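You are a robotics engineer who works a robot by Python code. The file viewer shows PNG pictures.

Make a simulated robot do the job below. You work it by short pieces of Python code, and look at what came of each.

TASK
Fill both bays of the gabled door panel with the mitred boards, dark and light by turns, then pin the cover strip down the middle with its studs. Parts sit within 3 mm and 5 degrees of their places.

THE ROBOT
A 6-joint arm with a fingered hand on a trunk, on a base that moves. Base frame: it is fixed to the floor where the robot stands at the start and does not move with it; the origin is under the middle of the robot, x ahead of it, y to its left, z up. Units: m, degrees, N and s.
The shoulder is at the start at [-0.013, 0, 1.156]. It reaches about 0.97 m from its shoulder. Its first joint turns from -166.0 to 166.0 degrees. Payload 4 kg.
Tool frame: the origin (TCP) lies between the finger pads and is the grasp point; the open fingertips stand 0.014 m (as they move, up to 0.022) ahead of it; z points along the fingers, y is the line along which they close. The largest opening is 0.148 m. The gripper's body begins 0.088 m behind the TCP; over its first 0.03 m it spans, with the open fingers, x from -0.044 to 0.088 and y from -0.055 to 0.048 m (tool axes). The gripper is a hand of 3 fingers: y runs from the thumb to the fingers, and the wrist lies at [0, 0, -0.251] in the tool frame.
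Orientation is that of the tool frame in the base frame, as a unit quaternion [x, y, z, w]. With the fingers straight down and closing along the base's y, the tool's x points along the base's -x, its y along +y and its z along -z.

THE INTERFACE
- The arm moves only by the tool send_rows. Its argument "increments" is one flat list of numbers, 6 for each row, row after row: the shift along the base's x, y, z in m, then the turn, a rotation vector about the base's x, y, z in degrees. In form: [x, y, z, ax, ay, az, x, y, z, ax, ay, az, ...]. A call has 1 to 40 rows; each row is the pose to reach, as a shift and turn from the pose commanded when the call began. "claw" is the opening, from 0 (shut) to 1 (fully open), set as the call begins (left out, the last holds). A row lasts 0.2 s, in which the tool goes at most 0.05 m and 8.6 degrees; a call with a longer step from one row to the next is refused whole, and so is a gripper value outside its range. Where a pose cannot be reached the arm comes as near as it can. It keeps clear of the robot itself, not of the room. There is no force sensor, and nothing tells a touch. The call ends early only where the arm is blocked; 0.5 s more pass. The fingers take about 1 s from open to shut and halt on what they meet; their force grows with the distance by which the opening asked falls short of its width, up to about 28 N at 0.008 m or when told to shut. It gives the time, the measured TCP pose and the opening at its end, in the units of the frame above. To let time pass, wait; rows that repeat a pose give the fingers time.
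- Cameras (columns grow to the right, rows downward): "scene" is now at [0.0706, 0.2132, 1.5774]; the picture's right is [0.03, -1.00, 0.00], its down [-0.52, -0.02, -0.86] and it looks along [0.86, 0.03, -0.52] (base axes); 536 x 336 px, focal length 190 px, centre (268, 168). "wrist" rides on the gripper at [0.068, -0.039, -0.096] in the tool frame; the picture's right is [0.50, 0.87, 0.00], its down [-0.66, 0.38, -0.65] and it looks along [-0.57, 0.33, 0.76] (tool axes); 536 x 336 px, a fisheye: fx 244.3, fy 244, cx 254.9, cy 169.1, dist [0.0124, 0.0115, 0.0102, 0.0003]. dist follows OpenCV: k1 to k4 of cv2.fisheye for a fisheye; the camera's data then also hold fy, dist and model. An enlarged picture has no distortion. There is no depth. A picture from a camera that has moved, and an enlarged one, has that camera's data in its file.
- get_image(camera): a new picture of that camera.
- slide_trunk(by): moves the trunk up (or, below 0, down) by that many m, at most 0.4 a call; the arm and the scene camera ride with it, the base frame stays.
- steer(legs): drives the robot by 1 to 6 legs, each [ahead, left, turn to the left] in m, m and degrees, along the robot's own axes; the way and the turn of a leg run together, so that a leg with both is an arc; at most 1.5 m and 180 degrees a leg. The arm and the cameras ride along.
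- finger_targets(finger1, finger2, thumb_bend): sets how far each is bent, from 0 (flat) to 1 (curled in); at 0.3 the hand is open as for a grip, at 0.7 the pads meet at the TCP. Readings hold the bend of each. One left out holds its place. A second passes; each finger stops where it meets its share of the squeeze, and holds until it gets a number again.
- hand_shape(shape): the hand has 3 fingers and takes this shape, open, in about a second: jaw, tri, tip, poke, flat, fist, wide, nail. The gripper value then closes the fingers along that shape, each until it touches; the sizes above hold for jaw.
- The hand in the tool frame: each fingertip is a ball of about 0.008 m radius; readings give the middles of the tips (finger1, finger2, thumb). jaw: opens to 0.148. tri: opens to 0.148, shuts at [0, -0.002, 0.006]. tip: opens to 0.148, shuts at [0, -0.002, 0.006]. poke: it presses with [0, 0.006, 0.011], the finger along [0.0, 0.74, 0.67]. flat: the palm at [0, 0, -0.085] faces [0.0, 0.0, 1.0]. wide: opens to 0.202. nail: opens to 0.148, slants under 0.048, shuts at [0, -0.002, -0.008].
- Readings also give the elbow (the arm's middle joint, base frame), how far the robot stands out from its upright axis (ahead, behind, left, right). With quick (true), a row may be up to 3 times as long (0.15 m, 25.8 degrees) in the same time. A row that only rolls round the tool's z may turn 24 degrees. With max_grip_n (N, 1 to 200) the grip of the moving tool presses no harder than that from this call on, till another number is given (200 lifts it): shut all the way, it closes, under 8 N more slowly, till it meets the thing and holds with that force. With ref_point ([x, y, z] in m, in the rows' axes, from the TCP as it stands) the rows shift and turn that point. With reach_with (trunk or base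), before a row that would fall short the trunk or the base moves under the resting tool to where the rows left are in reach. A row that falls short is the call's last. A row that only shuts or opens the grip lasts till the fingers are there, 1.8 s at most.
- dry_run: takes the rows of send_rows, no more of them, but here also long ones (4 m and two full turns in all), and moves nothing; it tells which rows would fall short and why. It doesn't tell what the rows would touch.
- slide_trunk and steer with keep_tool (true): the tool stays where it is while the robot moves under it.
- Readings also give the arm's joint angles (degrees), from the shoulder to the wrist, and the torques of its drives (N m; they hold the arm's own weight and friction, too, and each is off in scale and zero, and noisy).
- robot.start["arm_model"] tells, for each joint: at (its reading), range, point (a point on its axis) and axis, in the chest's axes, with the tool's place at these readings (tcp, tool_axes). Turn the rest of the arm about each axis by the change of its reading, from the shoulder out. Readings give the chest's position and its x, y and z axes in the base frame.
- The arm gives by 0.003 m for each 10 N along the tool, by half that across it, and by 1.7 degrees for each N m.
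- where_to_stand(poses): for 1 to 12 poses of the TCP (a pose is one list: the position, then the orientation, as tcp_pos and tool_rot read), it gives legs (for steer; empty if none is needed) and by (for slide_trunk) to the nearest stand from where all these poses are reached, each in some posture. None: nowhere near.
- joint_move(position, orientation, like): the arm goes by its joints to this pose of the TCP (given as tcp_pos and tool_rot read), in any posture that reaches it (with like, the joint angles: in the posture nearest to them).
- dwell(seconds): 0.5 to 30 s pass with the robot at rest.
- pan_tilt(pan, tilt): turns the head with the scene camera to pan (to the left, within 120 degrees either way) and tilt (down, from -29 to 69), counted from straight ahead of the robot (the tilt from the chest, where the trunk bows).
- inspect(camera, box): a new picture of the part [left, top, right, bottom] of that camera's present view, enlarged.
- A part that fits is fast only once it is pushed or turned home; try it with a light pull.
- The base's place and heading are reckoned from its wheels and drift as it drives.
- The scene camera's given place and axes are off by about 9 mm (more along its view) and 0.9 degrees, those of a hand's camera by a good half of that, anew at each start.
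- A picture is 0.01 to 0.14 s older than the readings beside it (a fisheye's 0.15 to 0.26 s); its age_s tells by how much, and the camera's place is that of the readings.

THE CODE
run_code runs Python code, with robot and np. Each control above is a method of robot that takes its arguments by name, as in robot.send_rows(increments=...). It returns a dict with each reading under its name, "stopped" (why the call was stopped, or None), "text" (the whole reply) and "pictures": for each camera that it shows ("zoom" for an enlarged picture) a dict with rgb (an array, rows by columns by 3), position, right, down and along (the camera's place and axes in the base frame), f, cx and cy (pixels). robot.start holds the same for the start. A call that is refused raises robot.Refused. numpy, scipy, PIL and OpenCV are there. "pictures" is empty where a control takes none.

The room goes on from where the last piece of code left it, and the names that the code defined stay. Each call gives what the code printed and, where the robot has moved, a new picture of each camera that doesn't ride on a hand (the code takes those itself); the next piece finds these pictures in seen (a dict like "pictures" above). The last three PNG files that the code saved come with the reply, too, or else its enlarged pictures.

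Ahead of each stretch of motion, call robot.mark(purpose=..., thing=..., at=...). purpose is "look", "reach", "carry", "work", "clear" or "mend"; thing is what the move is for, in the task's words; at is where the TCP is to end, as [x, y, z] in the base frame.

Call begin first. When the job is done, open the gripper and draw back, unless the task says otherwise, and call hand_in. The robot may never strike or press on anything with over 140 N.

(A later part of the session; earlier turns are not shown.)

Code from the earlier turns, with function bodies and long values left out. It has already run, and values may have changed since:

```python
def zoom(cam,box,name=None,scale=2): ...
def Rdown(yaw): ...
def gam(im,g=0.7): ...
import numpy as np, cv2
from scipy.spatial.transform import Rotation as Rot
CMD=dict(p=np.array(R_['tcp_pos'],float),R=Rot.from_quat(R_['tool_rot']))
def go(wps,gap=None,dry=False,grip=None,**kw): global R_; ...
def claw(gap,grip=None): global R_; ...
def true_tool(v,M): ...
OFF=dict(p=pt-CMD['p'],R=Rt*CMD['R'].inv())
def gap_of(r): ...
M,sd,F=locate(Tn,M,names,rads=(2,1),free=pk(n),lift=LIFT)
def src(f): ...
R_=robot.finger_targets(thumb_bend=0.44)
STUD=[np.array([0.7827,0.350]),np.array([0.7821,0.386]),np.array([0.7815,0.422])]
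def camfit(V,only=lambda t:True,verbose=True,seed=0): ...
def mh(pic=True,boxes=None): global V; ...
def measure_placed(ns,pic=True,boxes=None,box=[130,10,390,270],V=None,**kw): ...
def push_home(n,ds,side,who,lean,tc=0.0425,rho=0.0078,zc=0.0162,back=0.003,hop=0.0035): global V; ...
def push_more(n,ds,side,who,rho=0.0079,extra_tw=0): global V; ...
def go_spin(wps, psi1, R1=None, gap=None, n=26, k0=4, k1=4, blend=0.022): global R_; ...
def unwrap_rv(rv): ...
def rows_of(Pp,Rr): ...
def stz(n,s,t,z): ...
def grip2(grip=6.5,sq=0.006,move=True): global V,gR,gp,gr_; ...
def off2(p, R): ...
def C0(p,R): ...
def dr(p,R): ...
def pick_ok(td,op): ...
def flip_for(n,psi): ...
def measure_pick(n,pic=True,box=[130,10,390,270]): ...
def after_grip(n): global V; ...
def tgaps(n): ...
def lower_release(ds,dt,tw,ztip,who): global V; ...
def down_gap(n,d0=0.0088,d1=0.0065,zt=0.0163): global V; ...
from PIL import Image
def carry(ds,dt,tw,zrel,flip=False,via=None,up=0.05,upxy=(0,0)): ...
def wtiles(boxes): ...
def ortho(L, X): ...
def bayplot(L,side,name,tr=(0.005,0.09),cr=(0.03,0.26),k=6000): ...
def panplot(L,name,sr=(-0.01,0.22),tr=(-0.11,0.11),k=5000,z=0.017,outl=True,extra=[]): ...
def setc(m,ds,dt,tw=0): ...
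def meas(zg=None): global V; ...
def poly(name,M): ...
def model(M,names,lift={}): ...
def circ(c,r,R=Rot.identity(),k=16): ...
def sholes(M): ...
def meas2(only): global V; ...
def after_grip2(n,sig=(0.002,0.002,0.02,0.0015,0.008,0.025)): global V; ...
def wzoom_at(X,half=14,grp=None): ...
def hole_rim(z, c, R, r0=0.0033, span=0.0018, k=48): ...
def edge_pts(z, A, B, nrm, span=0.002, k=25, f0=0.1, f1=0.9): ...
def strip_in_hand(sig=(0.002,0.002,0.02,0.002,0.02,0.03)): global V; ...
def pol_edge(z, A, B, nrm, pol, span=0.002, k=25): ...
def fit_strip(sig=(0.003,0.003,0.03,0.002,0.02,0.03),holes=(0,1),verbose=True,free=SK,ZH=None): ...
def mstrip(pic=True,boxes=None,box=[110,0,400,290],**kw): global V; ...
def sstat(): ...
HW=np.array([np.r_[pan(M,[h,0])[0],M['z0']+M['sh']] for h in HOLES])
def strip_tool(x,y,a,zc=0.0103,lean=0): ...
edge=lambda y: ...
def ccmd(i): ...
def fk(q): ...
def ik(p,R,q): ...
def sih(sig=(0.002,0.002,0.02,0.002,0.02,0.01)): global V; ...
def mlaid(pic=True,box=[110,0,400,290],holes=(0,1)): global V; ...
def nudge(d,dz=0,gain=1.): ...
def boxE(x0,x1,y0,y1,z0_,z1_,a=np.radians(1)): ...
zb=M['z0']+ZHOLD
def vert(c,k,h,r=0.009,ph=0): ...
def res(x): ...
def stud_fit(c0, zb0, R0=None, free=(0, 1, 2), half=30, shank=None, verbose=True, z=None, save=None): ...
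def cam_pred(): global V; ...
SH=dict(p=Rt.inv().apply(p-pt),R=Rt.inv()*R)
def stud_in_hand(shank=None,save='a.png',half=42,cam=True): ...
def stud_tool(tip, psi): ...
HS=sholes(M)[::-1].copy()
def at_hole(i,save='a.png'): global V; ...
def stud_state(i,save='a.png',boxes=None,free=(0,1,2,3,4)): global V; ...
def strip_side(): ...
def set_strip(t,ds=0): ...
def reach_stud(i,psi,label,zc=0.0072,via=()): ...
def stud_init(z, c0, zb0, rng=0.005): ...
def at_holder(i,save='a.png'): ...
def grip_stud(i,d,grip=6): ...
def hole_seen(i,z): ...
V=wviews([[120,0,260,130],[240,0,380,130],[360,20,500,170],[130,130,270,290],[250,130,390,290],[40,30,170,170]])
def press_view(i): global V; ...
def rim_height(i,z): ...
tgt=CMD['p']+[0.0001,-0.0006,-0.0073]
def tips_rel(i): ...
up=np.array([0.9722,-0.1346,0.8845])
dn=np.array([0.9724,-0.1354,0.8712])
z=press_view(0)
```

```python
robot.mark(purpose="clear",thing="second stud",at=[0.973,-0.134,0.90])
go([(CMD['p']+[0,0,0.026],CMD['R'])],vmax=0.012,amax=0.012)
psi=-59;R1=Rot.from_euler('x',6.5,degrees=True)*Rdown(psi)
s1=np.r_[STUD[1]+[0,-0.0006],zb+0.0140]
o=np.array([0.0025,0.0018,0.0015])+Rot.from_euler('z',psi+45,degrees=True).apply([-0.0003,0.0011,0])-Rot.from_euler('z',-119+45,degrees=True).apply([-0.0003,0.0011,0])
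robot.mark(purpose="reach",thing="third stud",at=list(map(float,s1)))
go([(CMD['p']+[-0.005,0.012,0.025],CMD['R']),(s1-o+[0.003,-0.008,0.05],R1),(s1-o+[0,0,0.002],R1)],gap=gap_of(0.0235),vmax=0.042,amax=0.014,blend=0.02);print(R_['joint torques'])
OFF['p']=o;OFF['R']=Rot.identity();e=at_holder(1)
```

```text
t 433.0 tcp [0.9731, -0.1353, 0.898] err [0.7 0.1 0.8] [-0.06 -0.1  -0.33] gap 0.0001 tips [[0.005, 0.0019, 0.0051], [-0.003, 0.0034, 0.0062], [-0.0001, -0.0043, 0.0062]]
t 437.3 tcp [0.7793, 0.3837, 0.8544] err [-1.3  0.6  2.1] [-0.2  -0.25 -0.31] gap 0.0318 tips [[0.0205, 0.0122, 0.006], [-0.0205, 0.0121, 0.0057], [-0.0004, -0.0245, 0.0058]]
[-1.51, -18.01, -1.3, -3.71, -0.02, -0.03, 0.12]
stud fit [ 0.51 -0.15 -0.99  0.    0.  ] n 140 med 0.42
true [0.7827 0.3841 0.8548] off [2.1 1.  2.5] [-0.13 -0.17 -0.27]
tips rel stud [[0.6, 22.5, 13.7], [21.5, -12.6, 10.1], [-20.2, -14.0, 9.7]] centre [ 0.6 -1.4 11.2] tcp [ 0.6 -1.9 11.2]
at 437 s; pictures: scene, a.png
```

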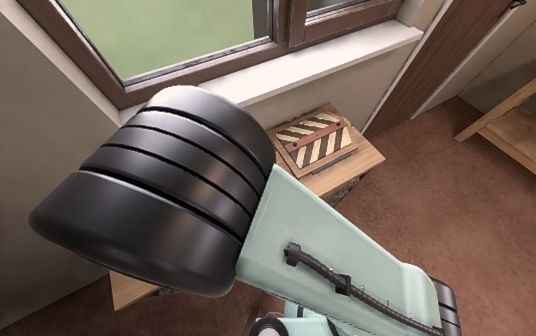

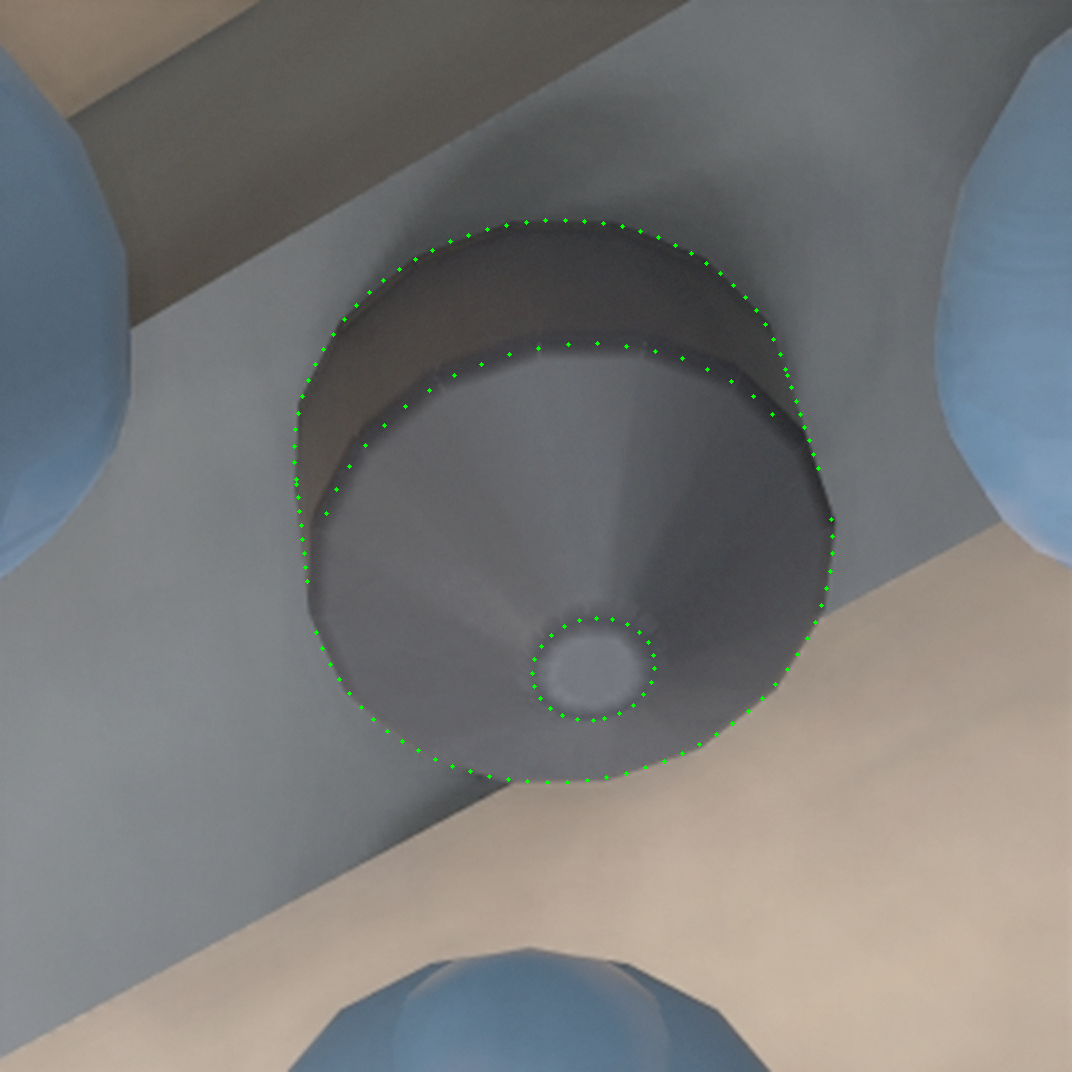

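```python
go([(CMD['p']+[-0.0006,0.0012,-0.0029],CMD['R'])],gap=gap_of(0.0205),vmax=0.003,amax=0.004);print(R_['joint torques'])
e=at_holder(1)
```

```text
t 438.3 tcp [0.7792, 0.385, 0.8509] err [-0.8  0.7  1.5] [-0.2  -0.25 -0.31] gap 0.0259 tips [[0.0165, 0.0097, 0.0054], [-0.0182, 0.0099, 0.0061], [-0.0002, -0.0206, 0.0068]]
[-1.54, -16.83, -1.38, -3.59, 0.01, -0.05, 0.1]
stud fit [-0.25  0.15  0.47  0.    0.  ] n 91 med 0.48
true [0.781  0.3876 0.8514] off [1.  3.3 2. ] [-0.12 -0.26 -0.18]
tips rel stud [[-1.2, 21.2, 10.4], [16.8, -8.2, 6.5], [-18.6, -8.3, 5.6]] centre [-1.   1.6  7.5] tcp [-1.1  1.6  7.8]
at 438 s; pictures: scene, a.png
```

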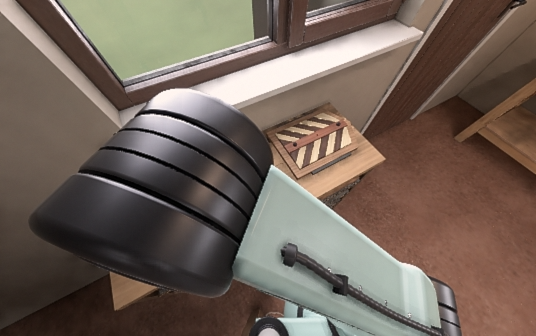

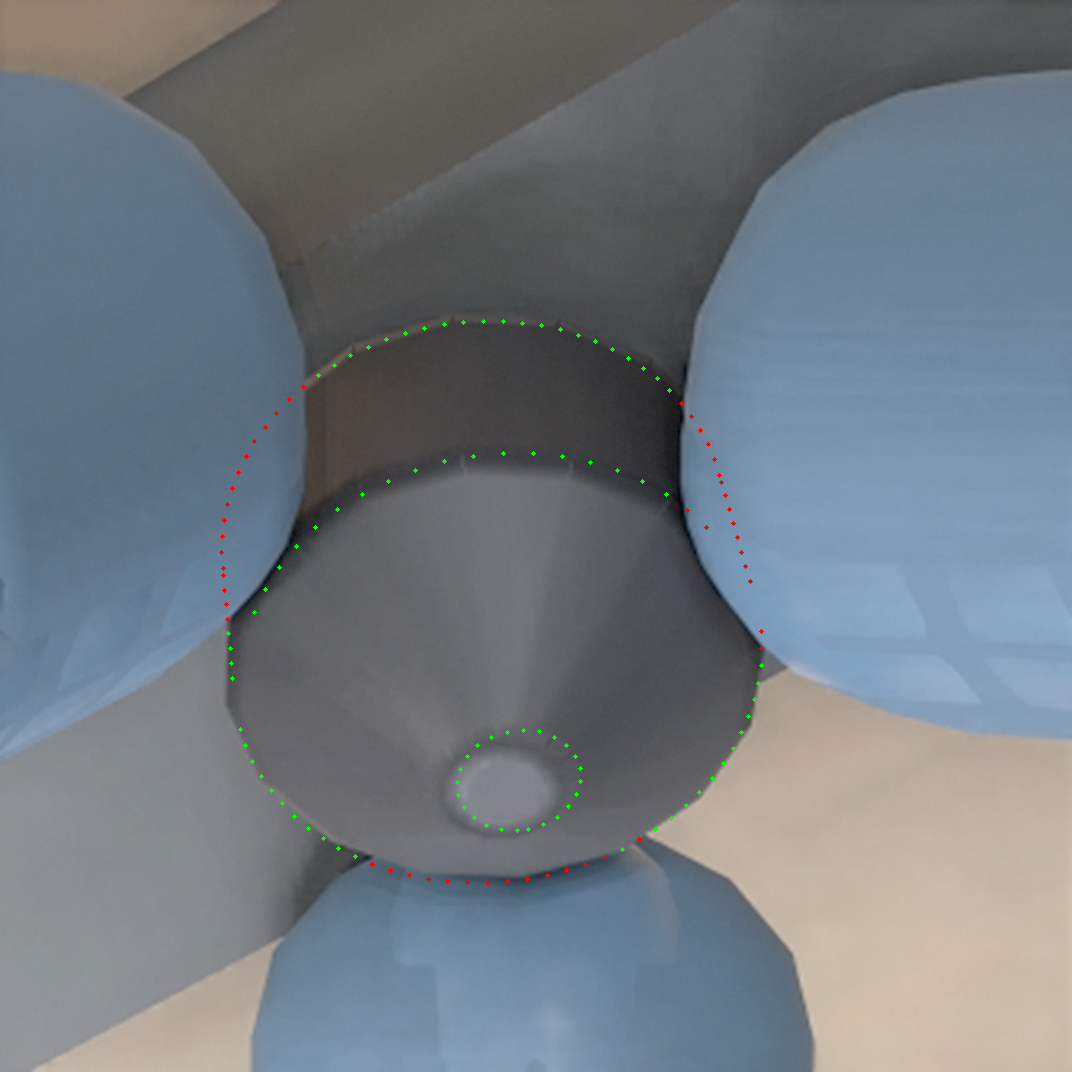

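```python
robot.mark(purpose="reach",thing="third stud",at=list(map(float,np.r_[STUD[1],zb+0.014])))
q=grip_stud(1,np.array([0.0005,-0.0009,0.0009]))
```

```text
t 439.4 tcp [0.7806, 0.3834, 0.8522] err [0.1 0.  1.9] [-0.1  -0.31 -0.31] gap 0.0176 tips [[0.0122, 0.0078, 0.0049], [-0.0134, 0.0104, 0.0056], [0.0001, -0.0153, 0.0053]]
t 439.8 tcp [0.7806, 0.3835, 0.8523] err [0.1 0.1 2. ] [-0.   -0.37 -0.31] gap 0.0171 tips [[0.0122, 0.0078, 0.0049], [-0.0134, 0.0104, 0.0056], [-0.0003, -0.0151, 0.006]]
[-0.95, -15.86, -0.81, -2.81, -0.33, 0.44, 0.17]
stud fit [-0.02  0.65 -0.26  7.28  1.39] n 77 med 0.31
tips z [9.5 9.6 8.3] r [16.7 14.6 15.6] stud moved [ 1.   0.3 -0.3]
at 440 s; pictures: scene, a.png
```

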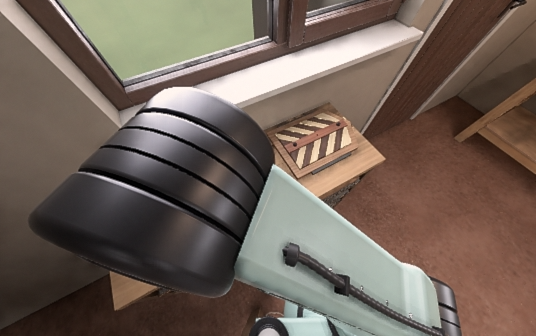

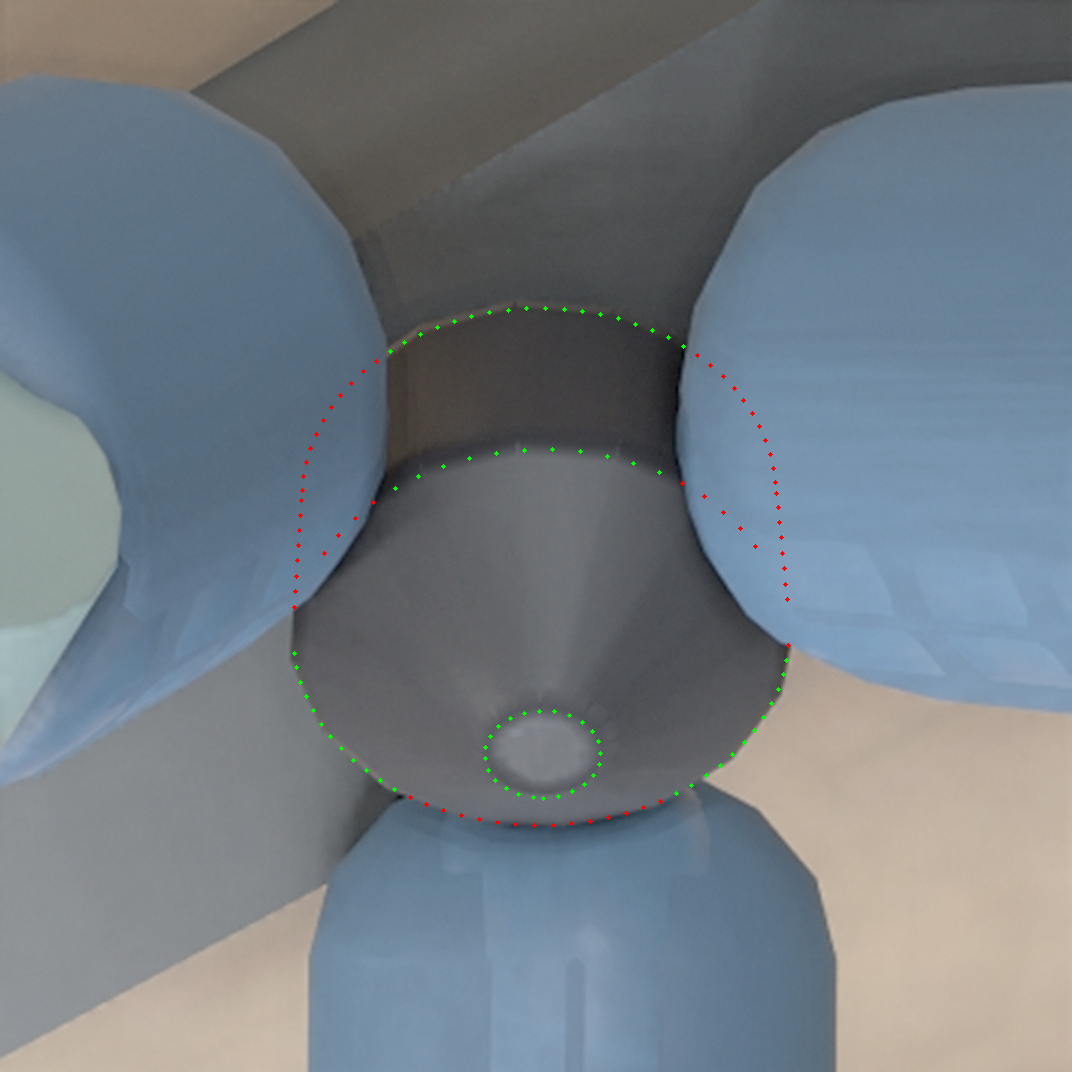

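```python
robot.mark(purpose="carry",thing="third stud",at=list(map(float,HS[1]+[0,0,0.03])))
go([(CMD['p']+[0.0002,-0.0012,0.014],CMD['R'])],vmax=0.006,amax=0.006);print(R_['joint torques'])
p,R,z=stud_in_hand();print('underside over holder',(p[2]-zb)*1e3)
```

```text
t 441.1 tcp [0.7799, 0.3829, 0.8657] err [-0.8  0.7  1.4] [-0.04 -0.22 -0.2 ] gap 0.0111 tips [[0.0082, 0.0055, 0.0042], [-0.0085, 0.0048, 0.0042], [0.0, -0.0113, 0.0044]]
[-2.31, -16.95, -1.1, -4.24, -0.1, -0.02, 0.2]
stud fit [-0. -0.  0.  0.  0.] n 0 med 0.0
in hand [-2.48  0.2  14.65] axis [ 1.4  -7.31] tips z [10.2 10.7 10. ] r [12.1  7.2 12. ]
underside over holder 13.74327610405035
at 441 s; pictures: scene, a.png
```

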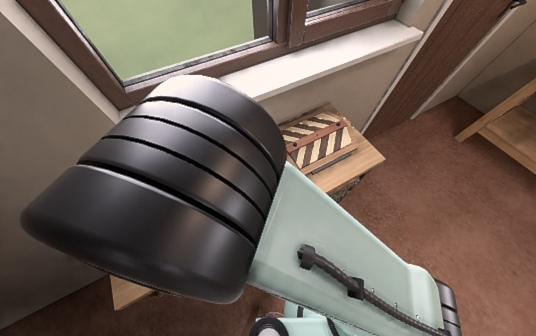

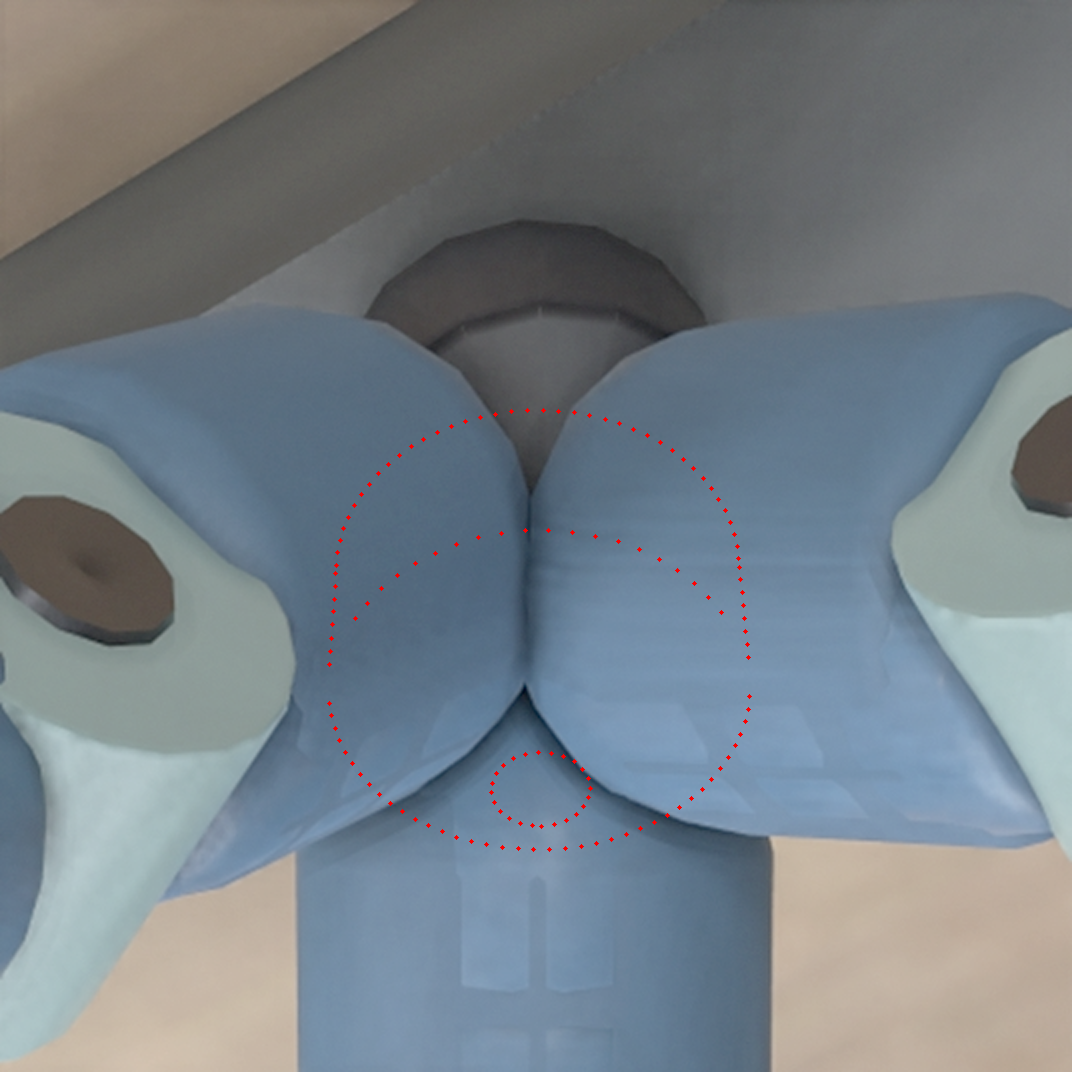

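```python
robot.mark(purpose="mend",thing="third stud, new grip with the nails",at=list(map(float,np.r_[STUD[1],zb+0.025])))
R_=robot.hand_shape(shape='nail');print(R_['fingertips'],R_['finger_gap'])
o=np.array([0.0015,0.002,0.0015]);OFF['p']=o
go([(np.r_[STUD[1],zb+0.022]-o,Rdown(-59))],gap=0.030,grip=5,vmax=0.004,amax=0.004)
claw(0.030);print(R_['joint torques'],R_['bend'])
e=at_holder(1)
Z=zoom('wrist',[140,30,400,290]);Image.fromarray(gam(Z['rgb']) if False else Z['rgb']).resize((1072,1072)).save('b.png')
```

```text
[[0.0683, 0.0396, 0.0082], [-0.0692, 0.0402, 0.0068], [0.0003, -0.0798, 0.0066]] 0.1427
t 443.1 tcp [0.7793, 0.3854, 0.8586] err [-1.3  1.4  0.3] [-0.01 -0.26  0.08] gap 0.0936 tips [[0.0421, 0.0241, 0.0057], [-0.0431, 0.0249, 0.0059], [-0.0001, -0.0559, 0.006]]
t 443.9 tcp [0.7793, 0.3853, 0.8587] err [-1.3  1.3  0.4] [-0.01 -0.26  0.08] gap 0.0423 tips [[0.0202, 0.0115, -0.0084], [-0.0202, 0.0119, -0.0087], [-0.0006, -0.0275, -0.0077]]
[-1.93, -17.7, -1.36, -4.21, -0.18, 0.22, 0.15] [0.67, 0.66, 0.5]
stud fit [-0.12  0.09  0.13  0.    0.  ] n 140 med 0.32
true [0.7823 0.3867 0.8597] off [1.7 2.7 1.4] [-0.11 -0.27  0.16]
tips rel stud [[-0.5, 24.0, 30.2], [20.8, -10.4, 30.7], [-23.1, -14.0, 29.5]] centre [-0.9 -0.1 30.1] tcp [ 0.2  0.7 16.1]
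at 444 s; pictures: scene, a.png, b.png
```

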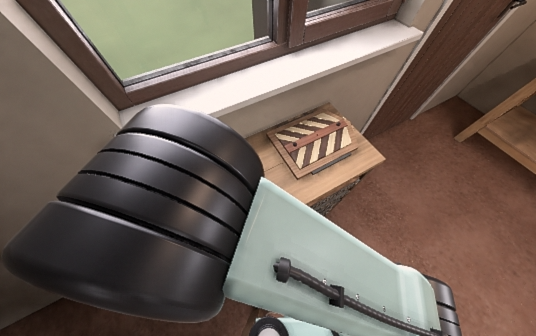

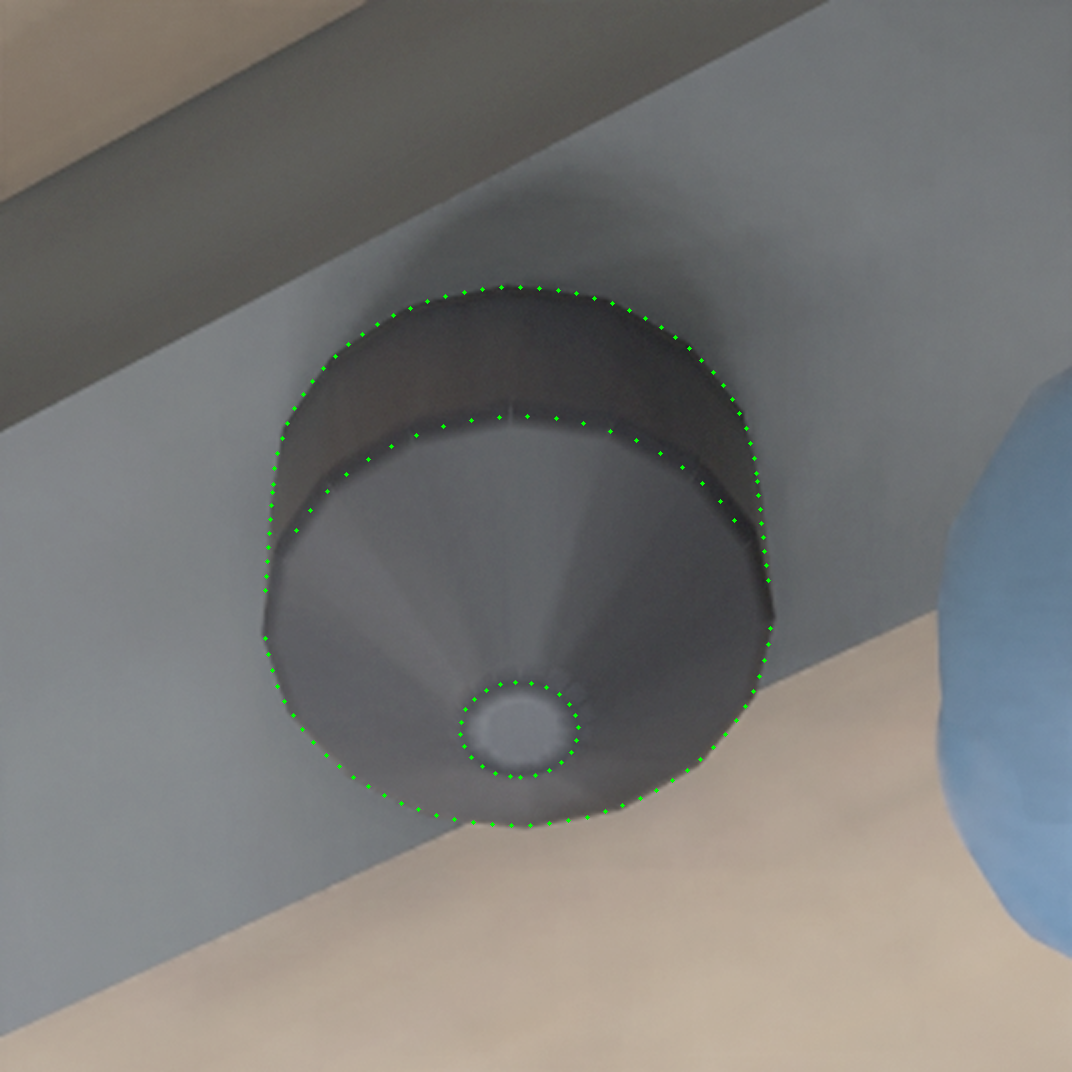

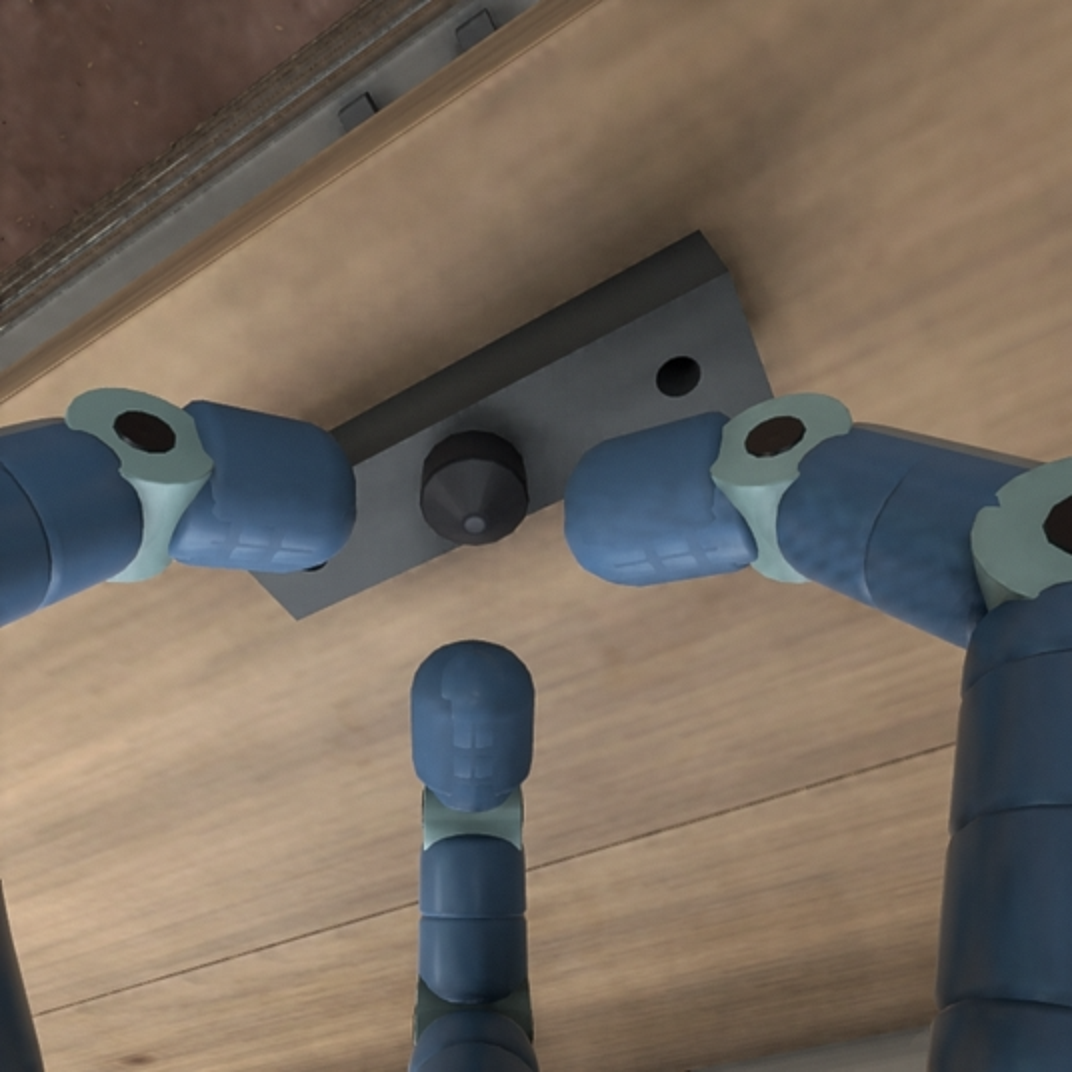

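```python
go([(CMD['p']+[0.0005,0.0,-0.0205],CMD['R'])],vmax=0.006,amax=0.004);print(R_['joint torques'],R_['bend'])
e=at_holder(1)
Z=zoom('wrist',[190,60,350,220]);Image.fromarray(Z['rgb']).resize((1072,1072)).save('b.png')
```

```text
t 445.5 tcp [0.7807, 0.3844, 0.8393] err [-0.4  0.4  1.5] [-0.01 -0.26  0.08] gap 0.0312 tips [[0.0195, 0.0111, -0.0078], [-0.0198, 0.0105, -0.0086], [-0.0006, -0.0232, -0.0078]]
[-1.64, -18.51, -1.18, -4.16, -0.15, 0.08, 0.07] [0.67, 0.67, 0.55]
stud fit [ 0.36 -0.18 -0.49  0.    0.  ] n 140 med 0.38
true [0.7834 0.3865 0.8397] off [2.3 2.5 1.9] [-0.01 -0.2   0.13]
tips rel stud [[0.7, 22.9, 9.7], [20.5, -11.0, 10.5], [-18.3, -12.0, 9.6]] centre [ 0.9 -0.   9.9] tcp [ 1.3  0.5 -3.9]
at 445 s; pictures: scene, a.png, b.png
```

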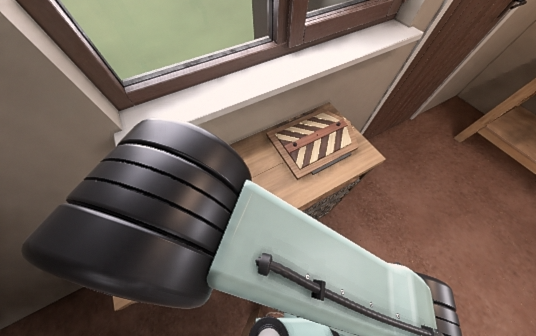

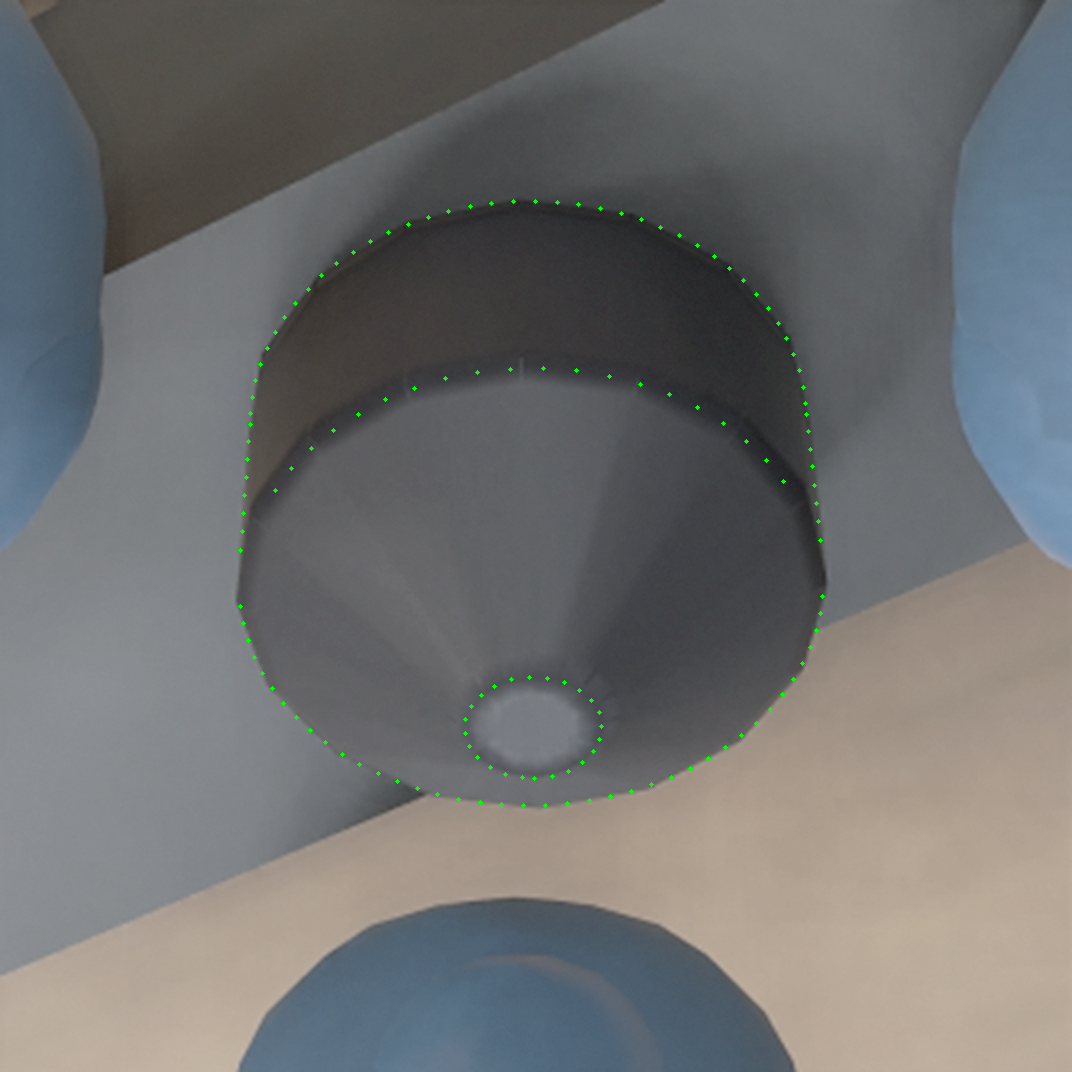

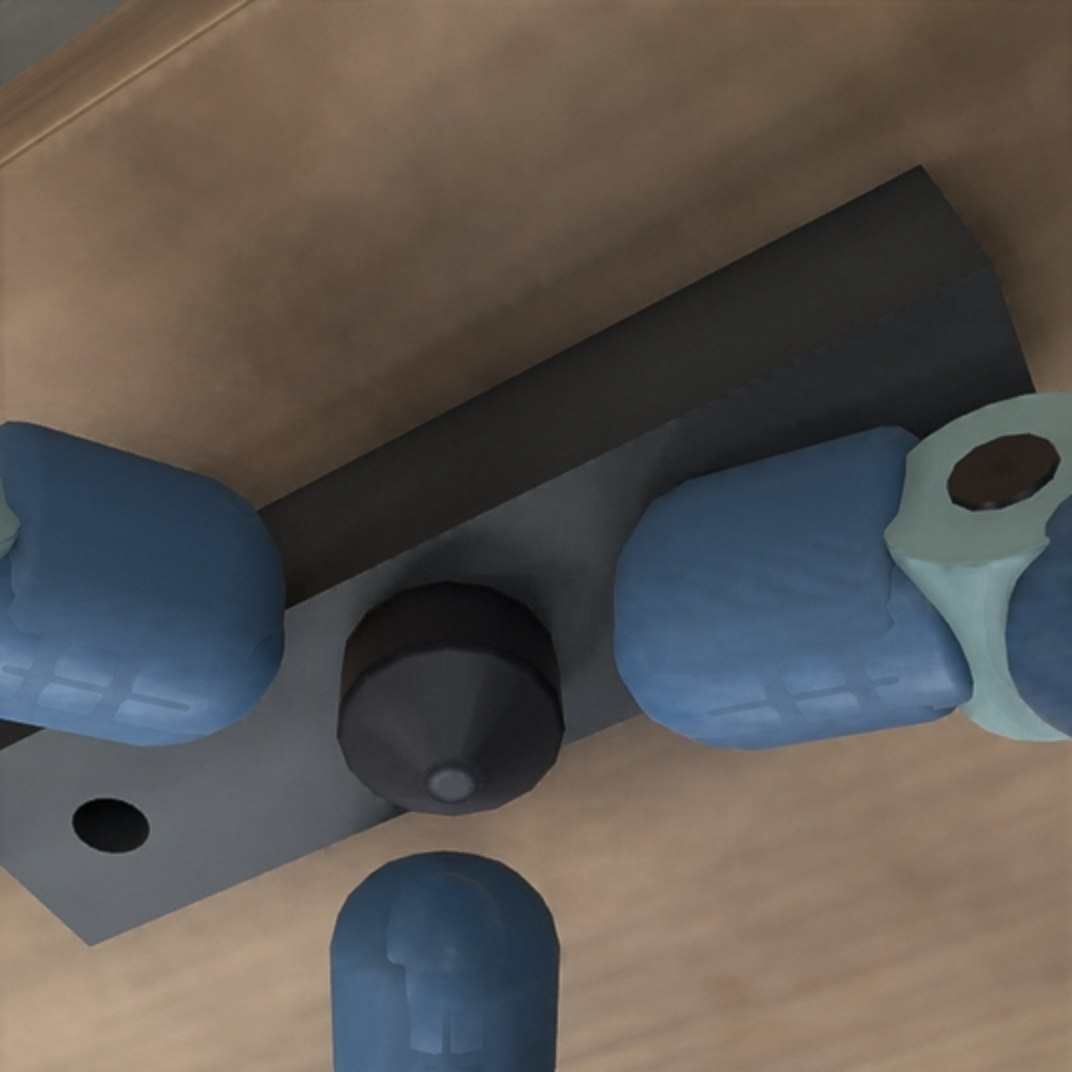

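```python
go([(CMD['p']+[-0.0006,0.0,-0.0022],CMD['R'])],vmax=0.003,amax=0.004);print(R_['joint torques'],R_['bend'])
e=at_holder(1)
```

```text
t 446.3 tcp [0.7805, 0.3861, 0.8379] err [0.  2.1 2.3] [ 0.09 -0.31  0.08] gap 0.0312 tips [[0.02, 0.0097, -0.0087], [-0.0198, 0.0105, -0.0086], [-0.0006, -0.0232, -0.0078]]
[-1.93, -16.52, -1.44, -3.49, -0.18, 0.57, 0.05] [0.67, 0.67, 0.55]
stud fit [-0.16  0.03  0.04  0.    0.  ] n 140 med 0.34
true [0.7828 0.3867 0.8374] off [2.3 2.7 1.8] [ 0.05 -0.42  0.15]
tips rel stud [[-1.4, 22.8, 8.3], [19.9, -10.9, 8.3], [-18.9, -11.9, 7.3]] centre [-0.1  0.   8. ] tcp [ 0.7  0.7 -6.2]
at 446 s; pictures: scene, a.png
```

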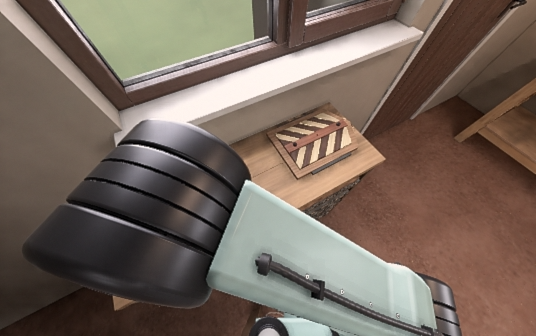

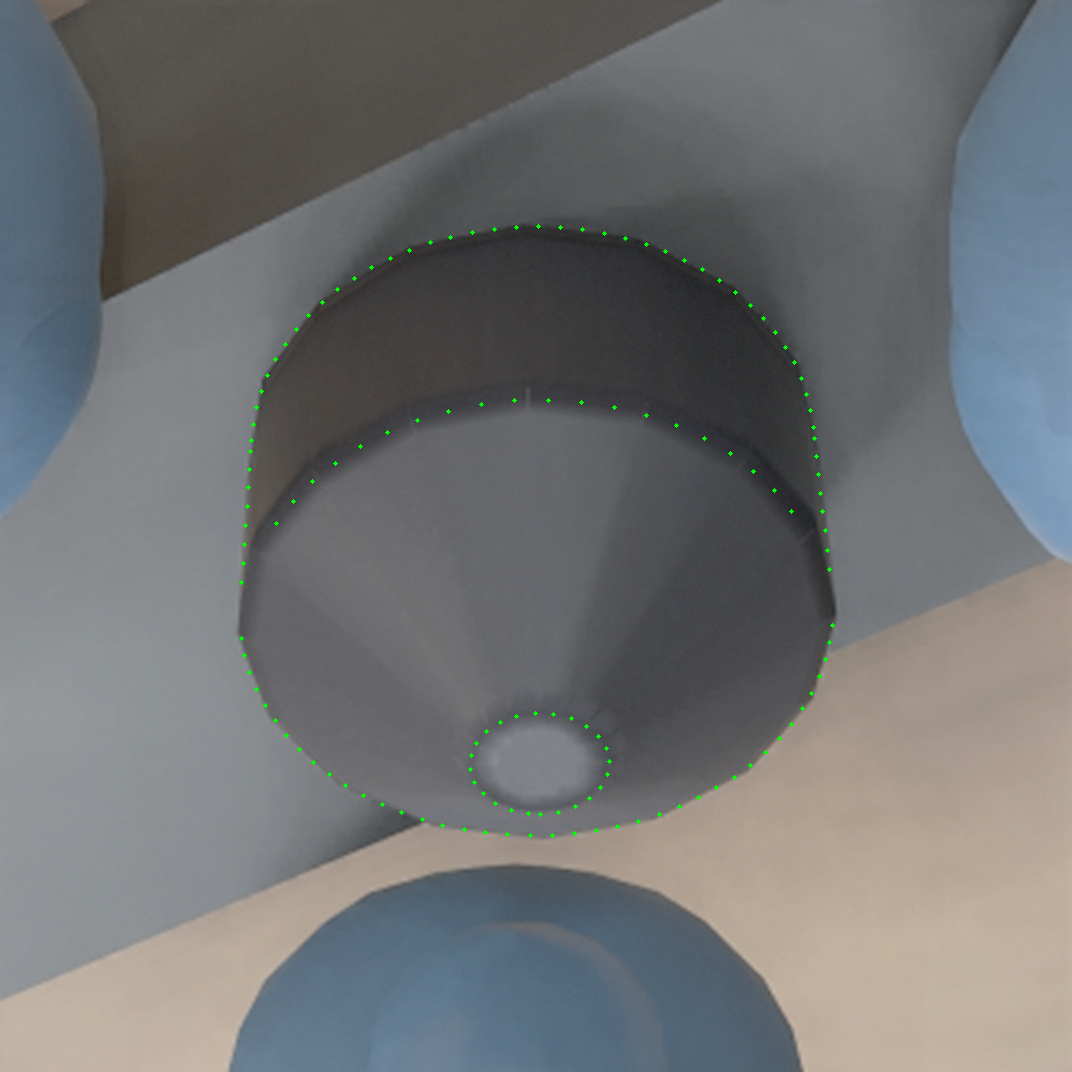

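```python
go([(CMD['p']+[0,0,0.0004],CMD['R'])],gap=0.0,grip=5,vmax=0.003,amax=0.004)
claw(0.0,grip=5);print(R_['joint torques'])
def grip_check(i):
    g=cam_pred();z=wzoom_at(np.r_[STUD[i],zb+0.004],36)[0];p,R,z=stud_fit(stud_init(z,STUD[i],zb),zb,free=(0,1,2,3,4),z=z,save='a.png');pt,Rt=true_tool(V[0],M);q=R.inv().apply(pt+Rt.apply(R_['fingertips'])-p)*1e3
    print('tips z',q[:,2].round(1),'r',np.hypot(*q[:,:2].T).round(1),'stud moved',((p-np.r_[STUD[i],zb])*1e3).round(1));SH.update(p=Rt.inv().apply(p-pt),R=Rt.inv()*R);return q
q=grip_check(1)
```

```text
t 447.2 tcp [0.7802, 0.3863, 0.8384] err [-0.3  2.3  2.4] [ 0.09 -0.31  0.08] gap 0.0239 tips [[0.0143, 0.008, -0.0094], [-0.0168, 0.0108, -0.008], [0.0004, -0.0227, -0.0082]]
t 447.5 tcp [0.7801, 0.3861, 0.8381] err [-0.4  2.1  2.1] [ 0.03 -0.41  0.08] gap 0.0237 tips [[0.0127, 0.0083, -0.0094], [-0.0168, 0.0108, -0.008], [0.0004, -0.0227, -0.0082]]
[-1.54, -16.46, -1.45, -3.07, -0.31, 0.68, 0.2]
stud fit [-0.56  0.54  0.5   4.27  1.15] n 107 med 0.36
tips z [7.7 8.6 7.9] r [16.7 19.1 22.2] stud moved [ 0.7 -0.3  0.5]
at 448 s; pictures: scene, a.png
```

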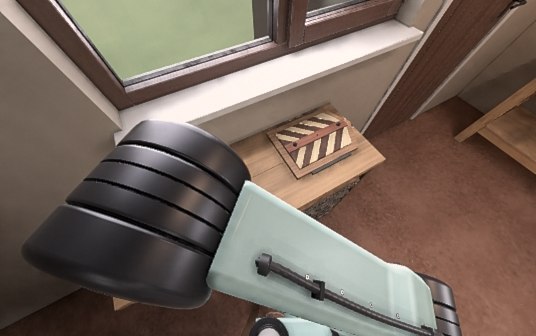

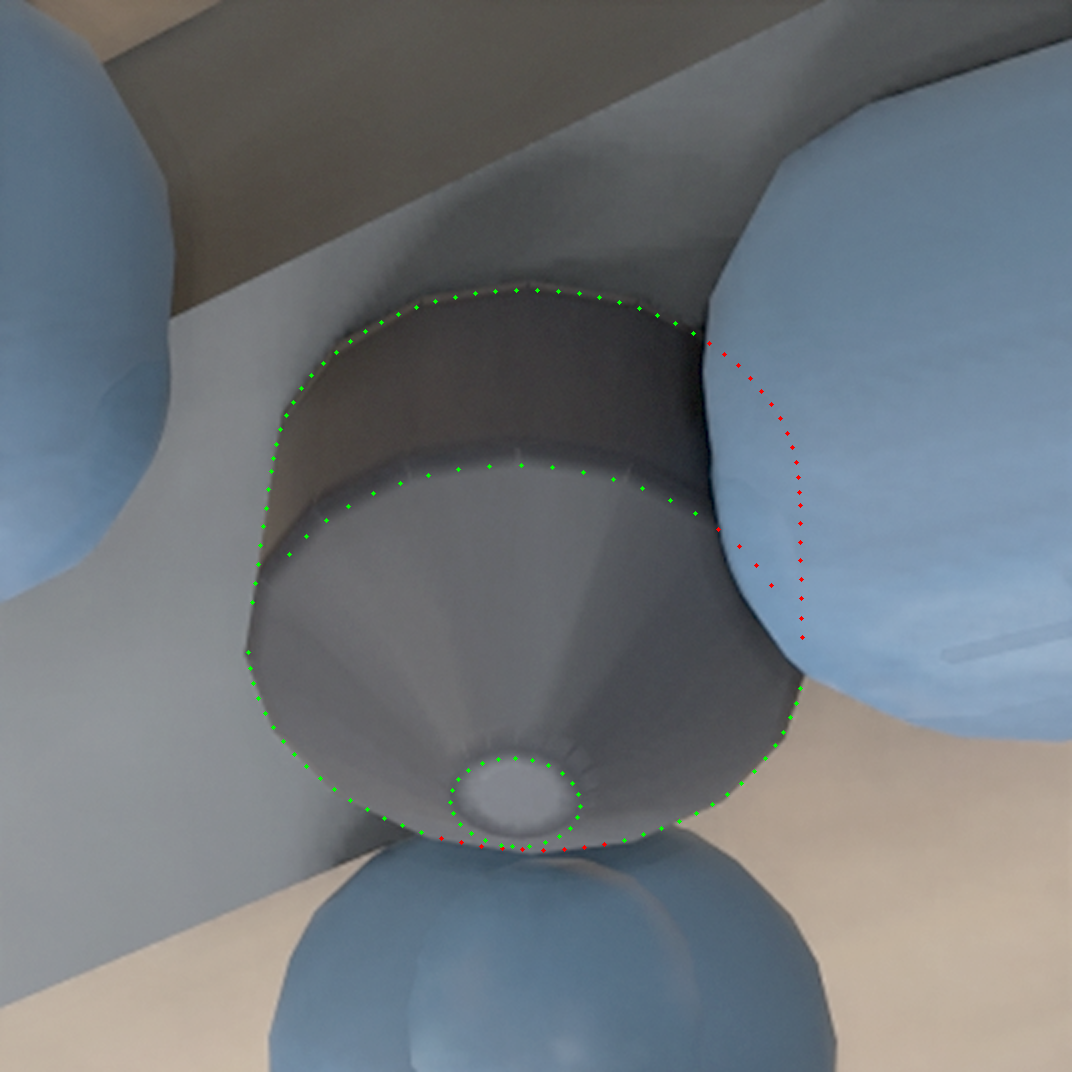

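```python
go([(CMD['p']+[0,0,0.0016],CMD['R'])],gap=0.033,vmax=0.001,amax=0.002);print(R_['joint torques'],R_['bend'])
e=at_holder(1)
```

```text
t 449.2 tcp [0.7813, 0.3851, 0.8395] err [0.8 1.1 1.9] [ 0.03 -0.41  0.08] gap 0.0336 tips [[0.0211, 0.0122, -0.0076], [-0.0215, 0.0125, -0.0075], [0.0004, -0.0249, -0.0077]]
[-2.71, -17.97, -1.3, -4.48, -0.06, 0.15, 0.11] [0.66, 0.66, 0.54]
stud fit [-0.68  0.32  0.75  0.    0.  ] n 140 med 0.33
true [0.7823 0.3864 0.8387] off [1.8 2.4 1.1] [-0.08 -0.26  0.26]
tips rel stud [[-0.3, 24.8, 8.4], [22.1, -11.5, 8.5], [-21.3, -12.2, 8.5]] centre [0.2 0.4 8.5] tcp [ 0.2  0.4 -4.9]
at 449 s; pictures: scene, a.png
```

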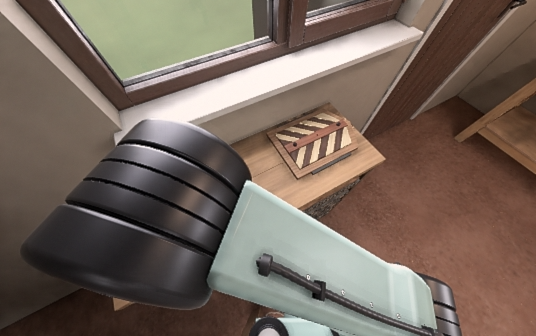

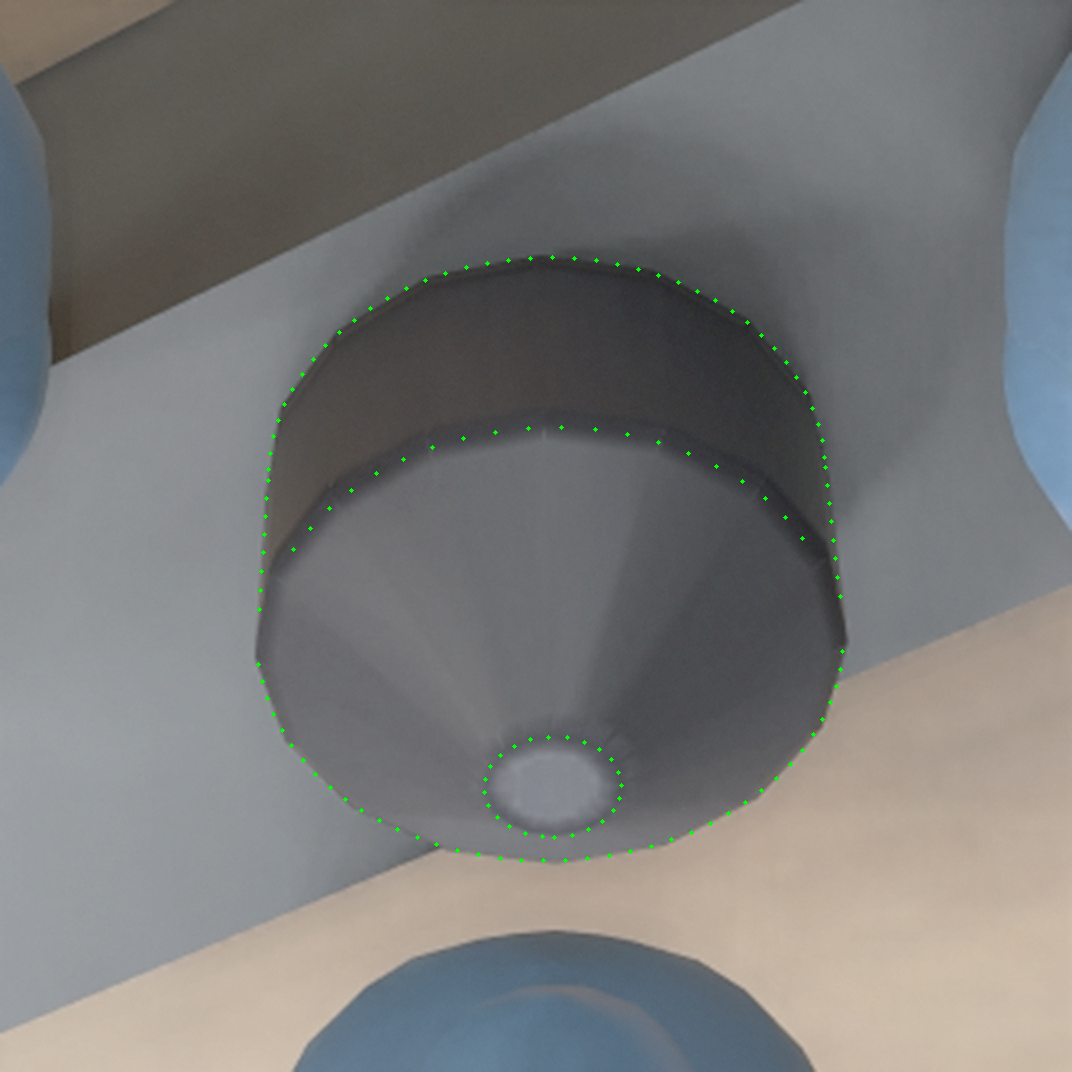

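```python
go([(CMD['p']+[0,-0.0002,0.0006],CMD['R'])],vmax=0.003,amax=0.004)
claw(0.0,grip=5);print(R_['joint torques'])
q=grip_check(1)
```

```text
t 449.5 tcp [0.7813, 0.3855, 0.8395] err [0.8 1.7 1.3] [-0.01 -0.26  0.08] gap 0.0336 tips [[0.0211, 0.0122, -0.0076], [-0.0205, 0.0114, -0.0081], [0.0004, -0.0249, -0.0077]]
t 450.8 tcp [0.781, 0.3852, 0.8395] err [0.5 1.4 1.3] [-0.01 -0.26  0.08] gap 0.0157 tips [[0.0133, 0.0064, -0.008], [-0.0118, 0.0073, -0.0089], [0.0, -0.0165, -0.0085]]
[-1.48, -18.11, -0.94, -3.92, -0.28, 0.46, 0.2]
stud fit [ 0.03  0.28 -0.14  3.27  0.08] n 78 med 0.43
tips z [ 8.7 10.9 10.5] r [16.3 13.4 15.5] stud moved [-0.  -0.8 -0.1]
at 451 s; pictures: scene, a.png
```

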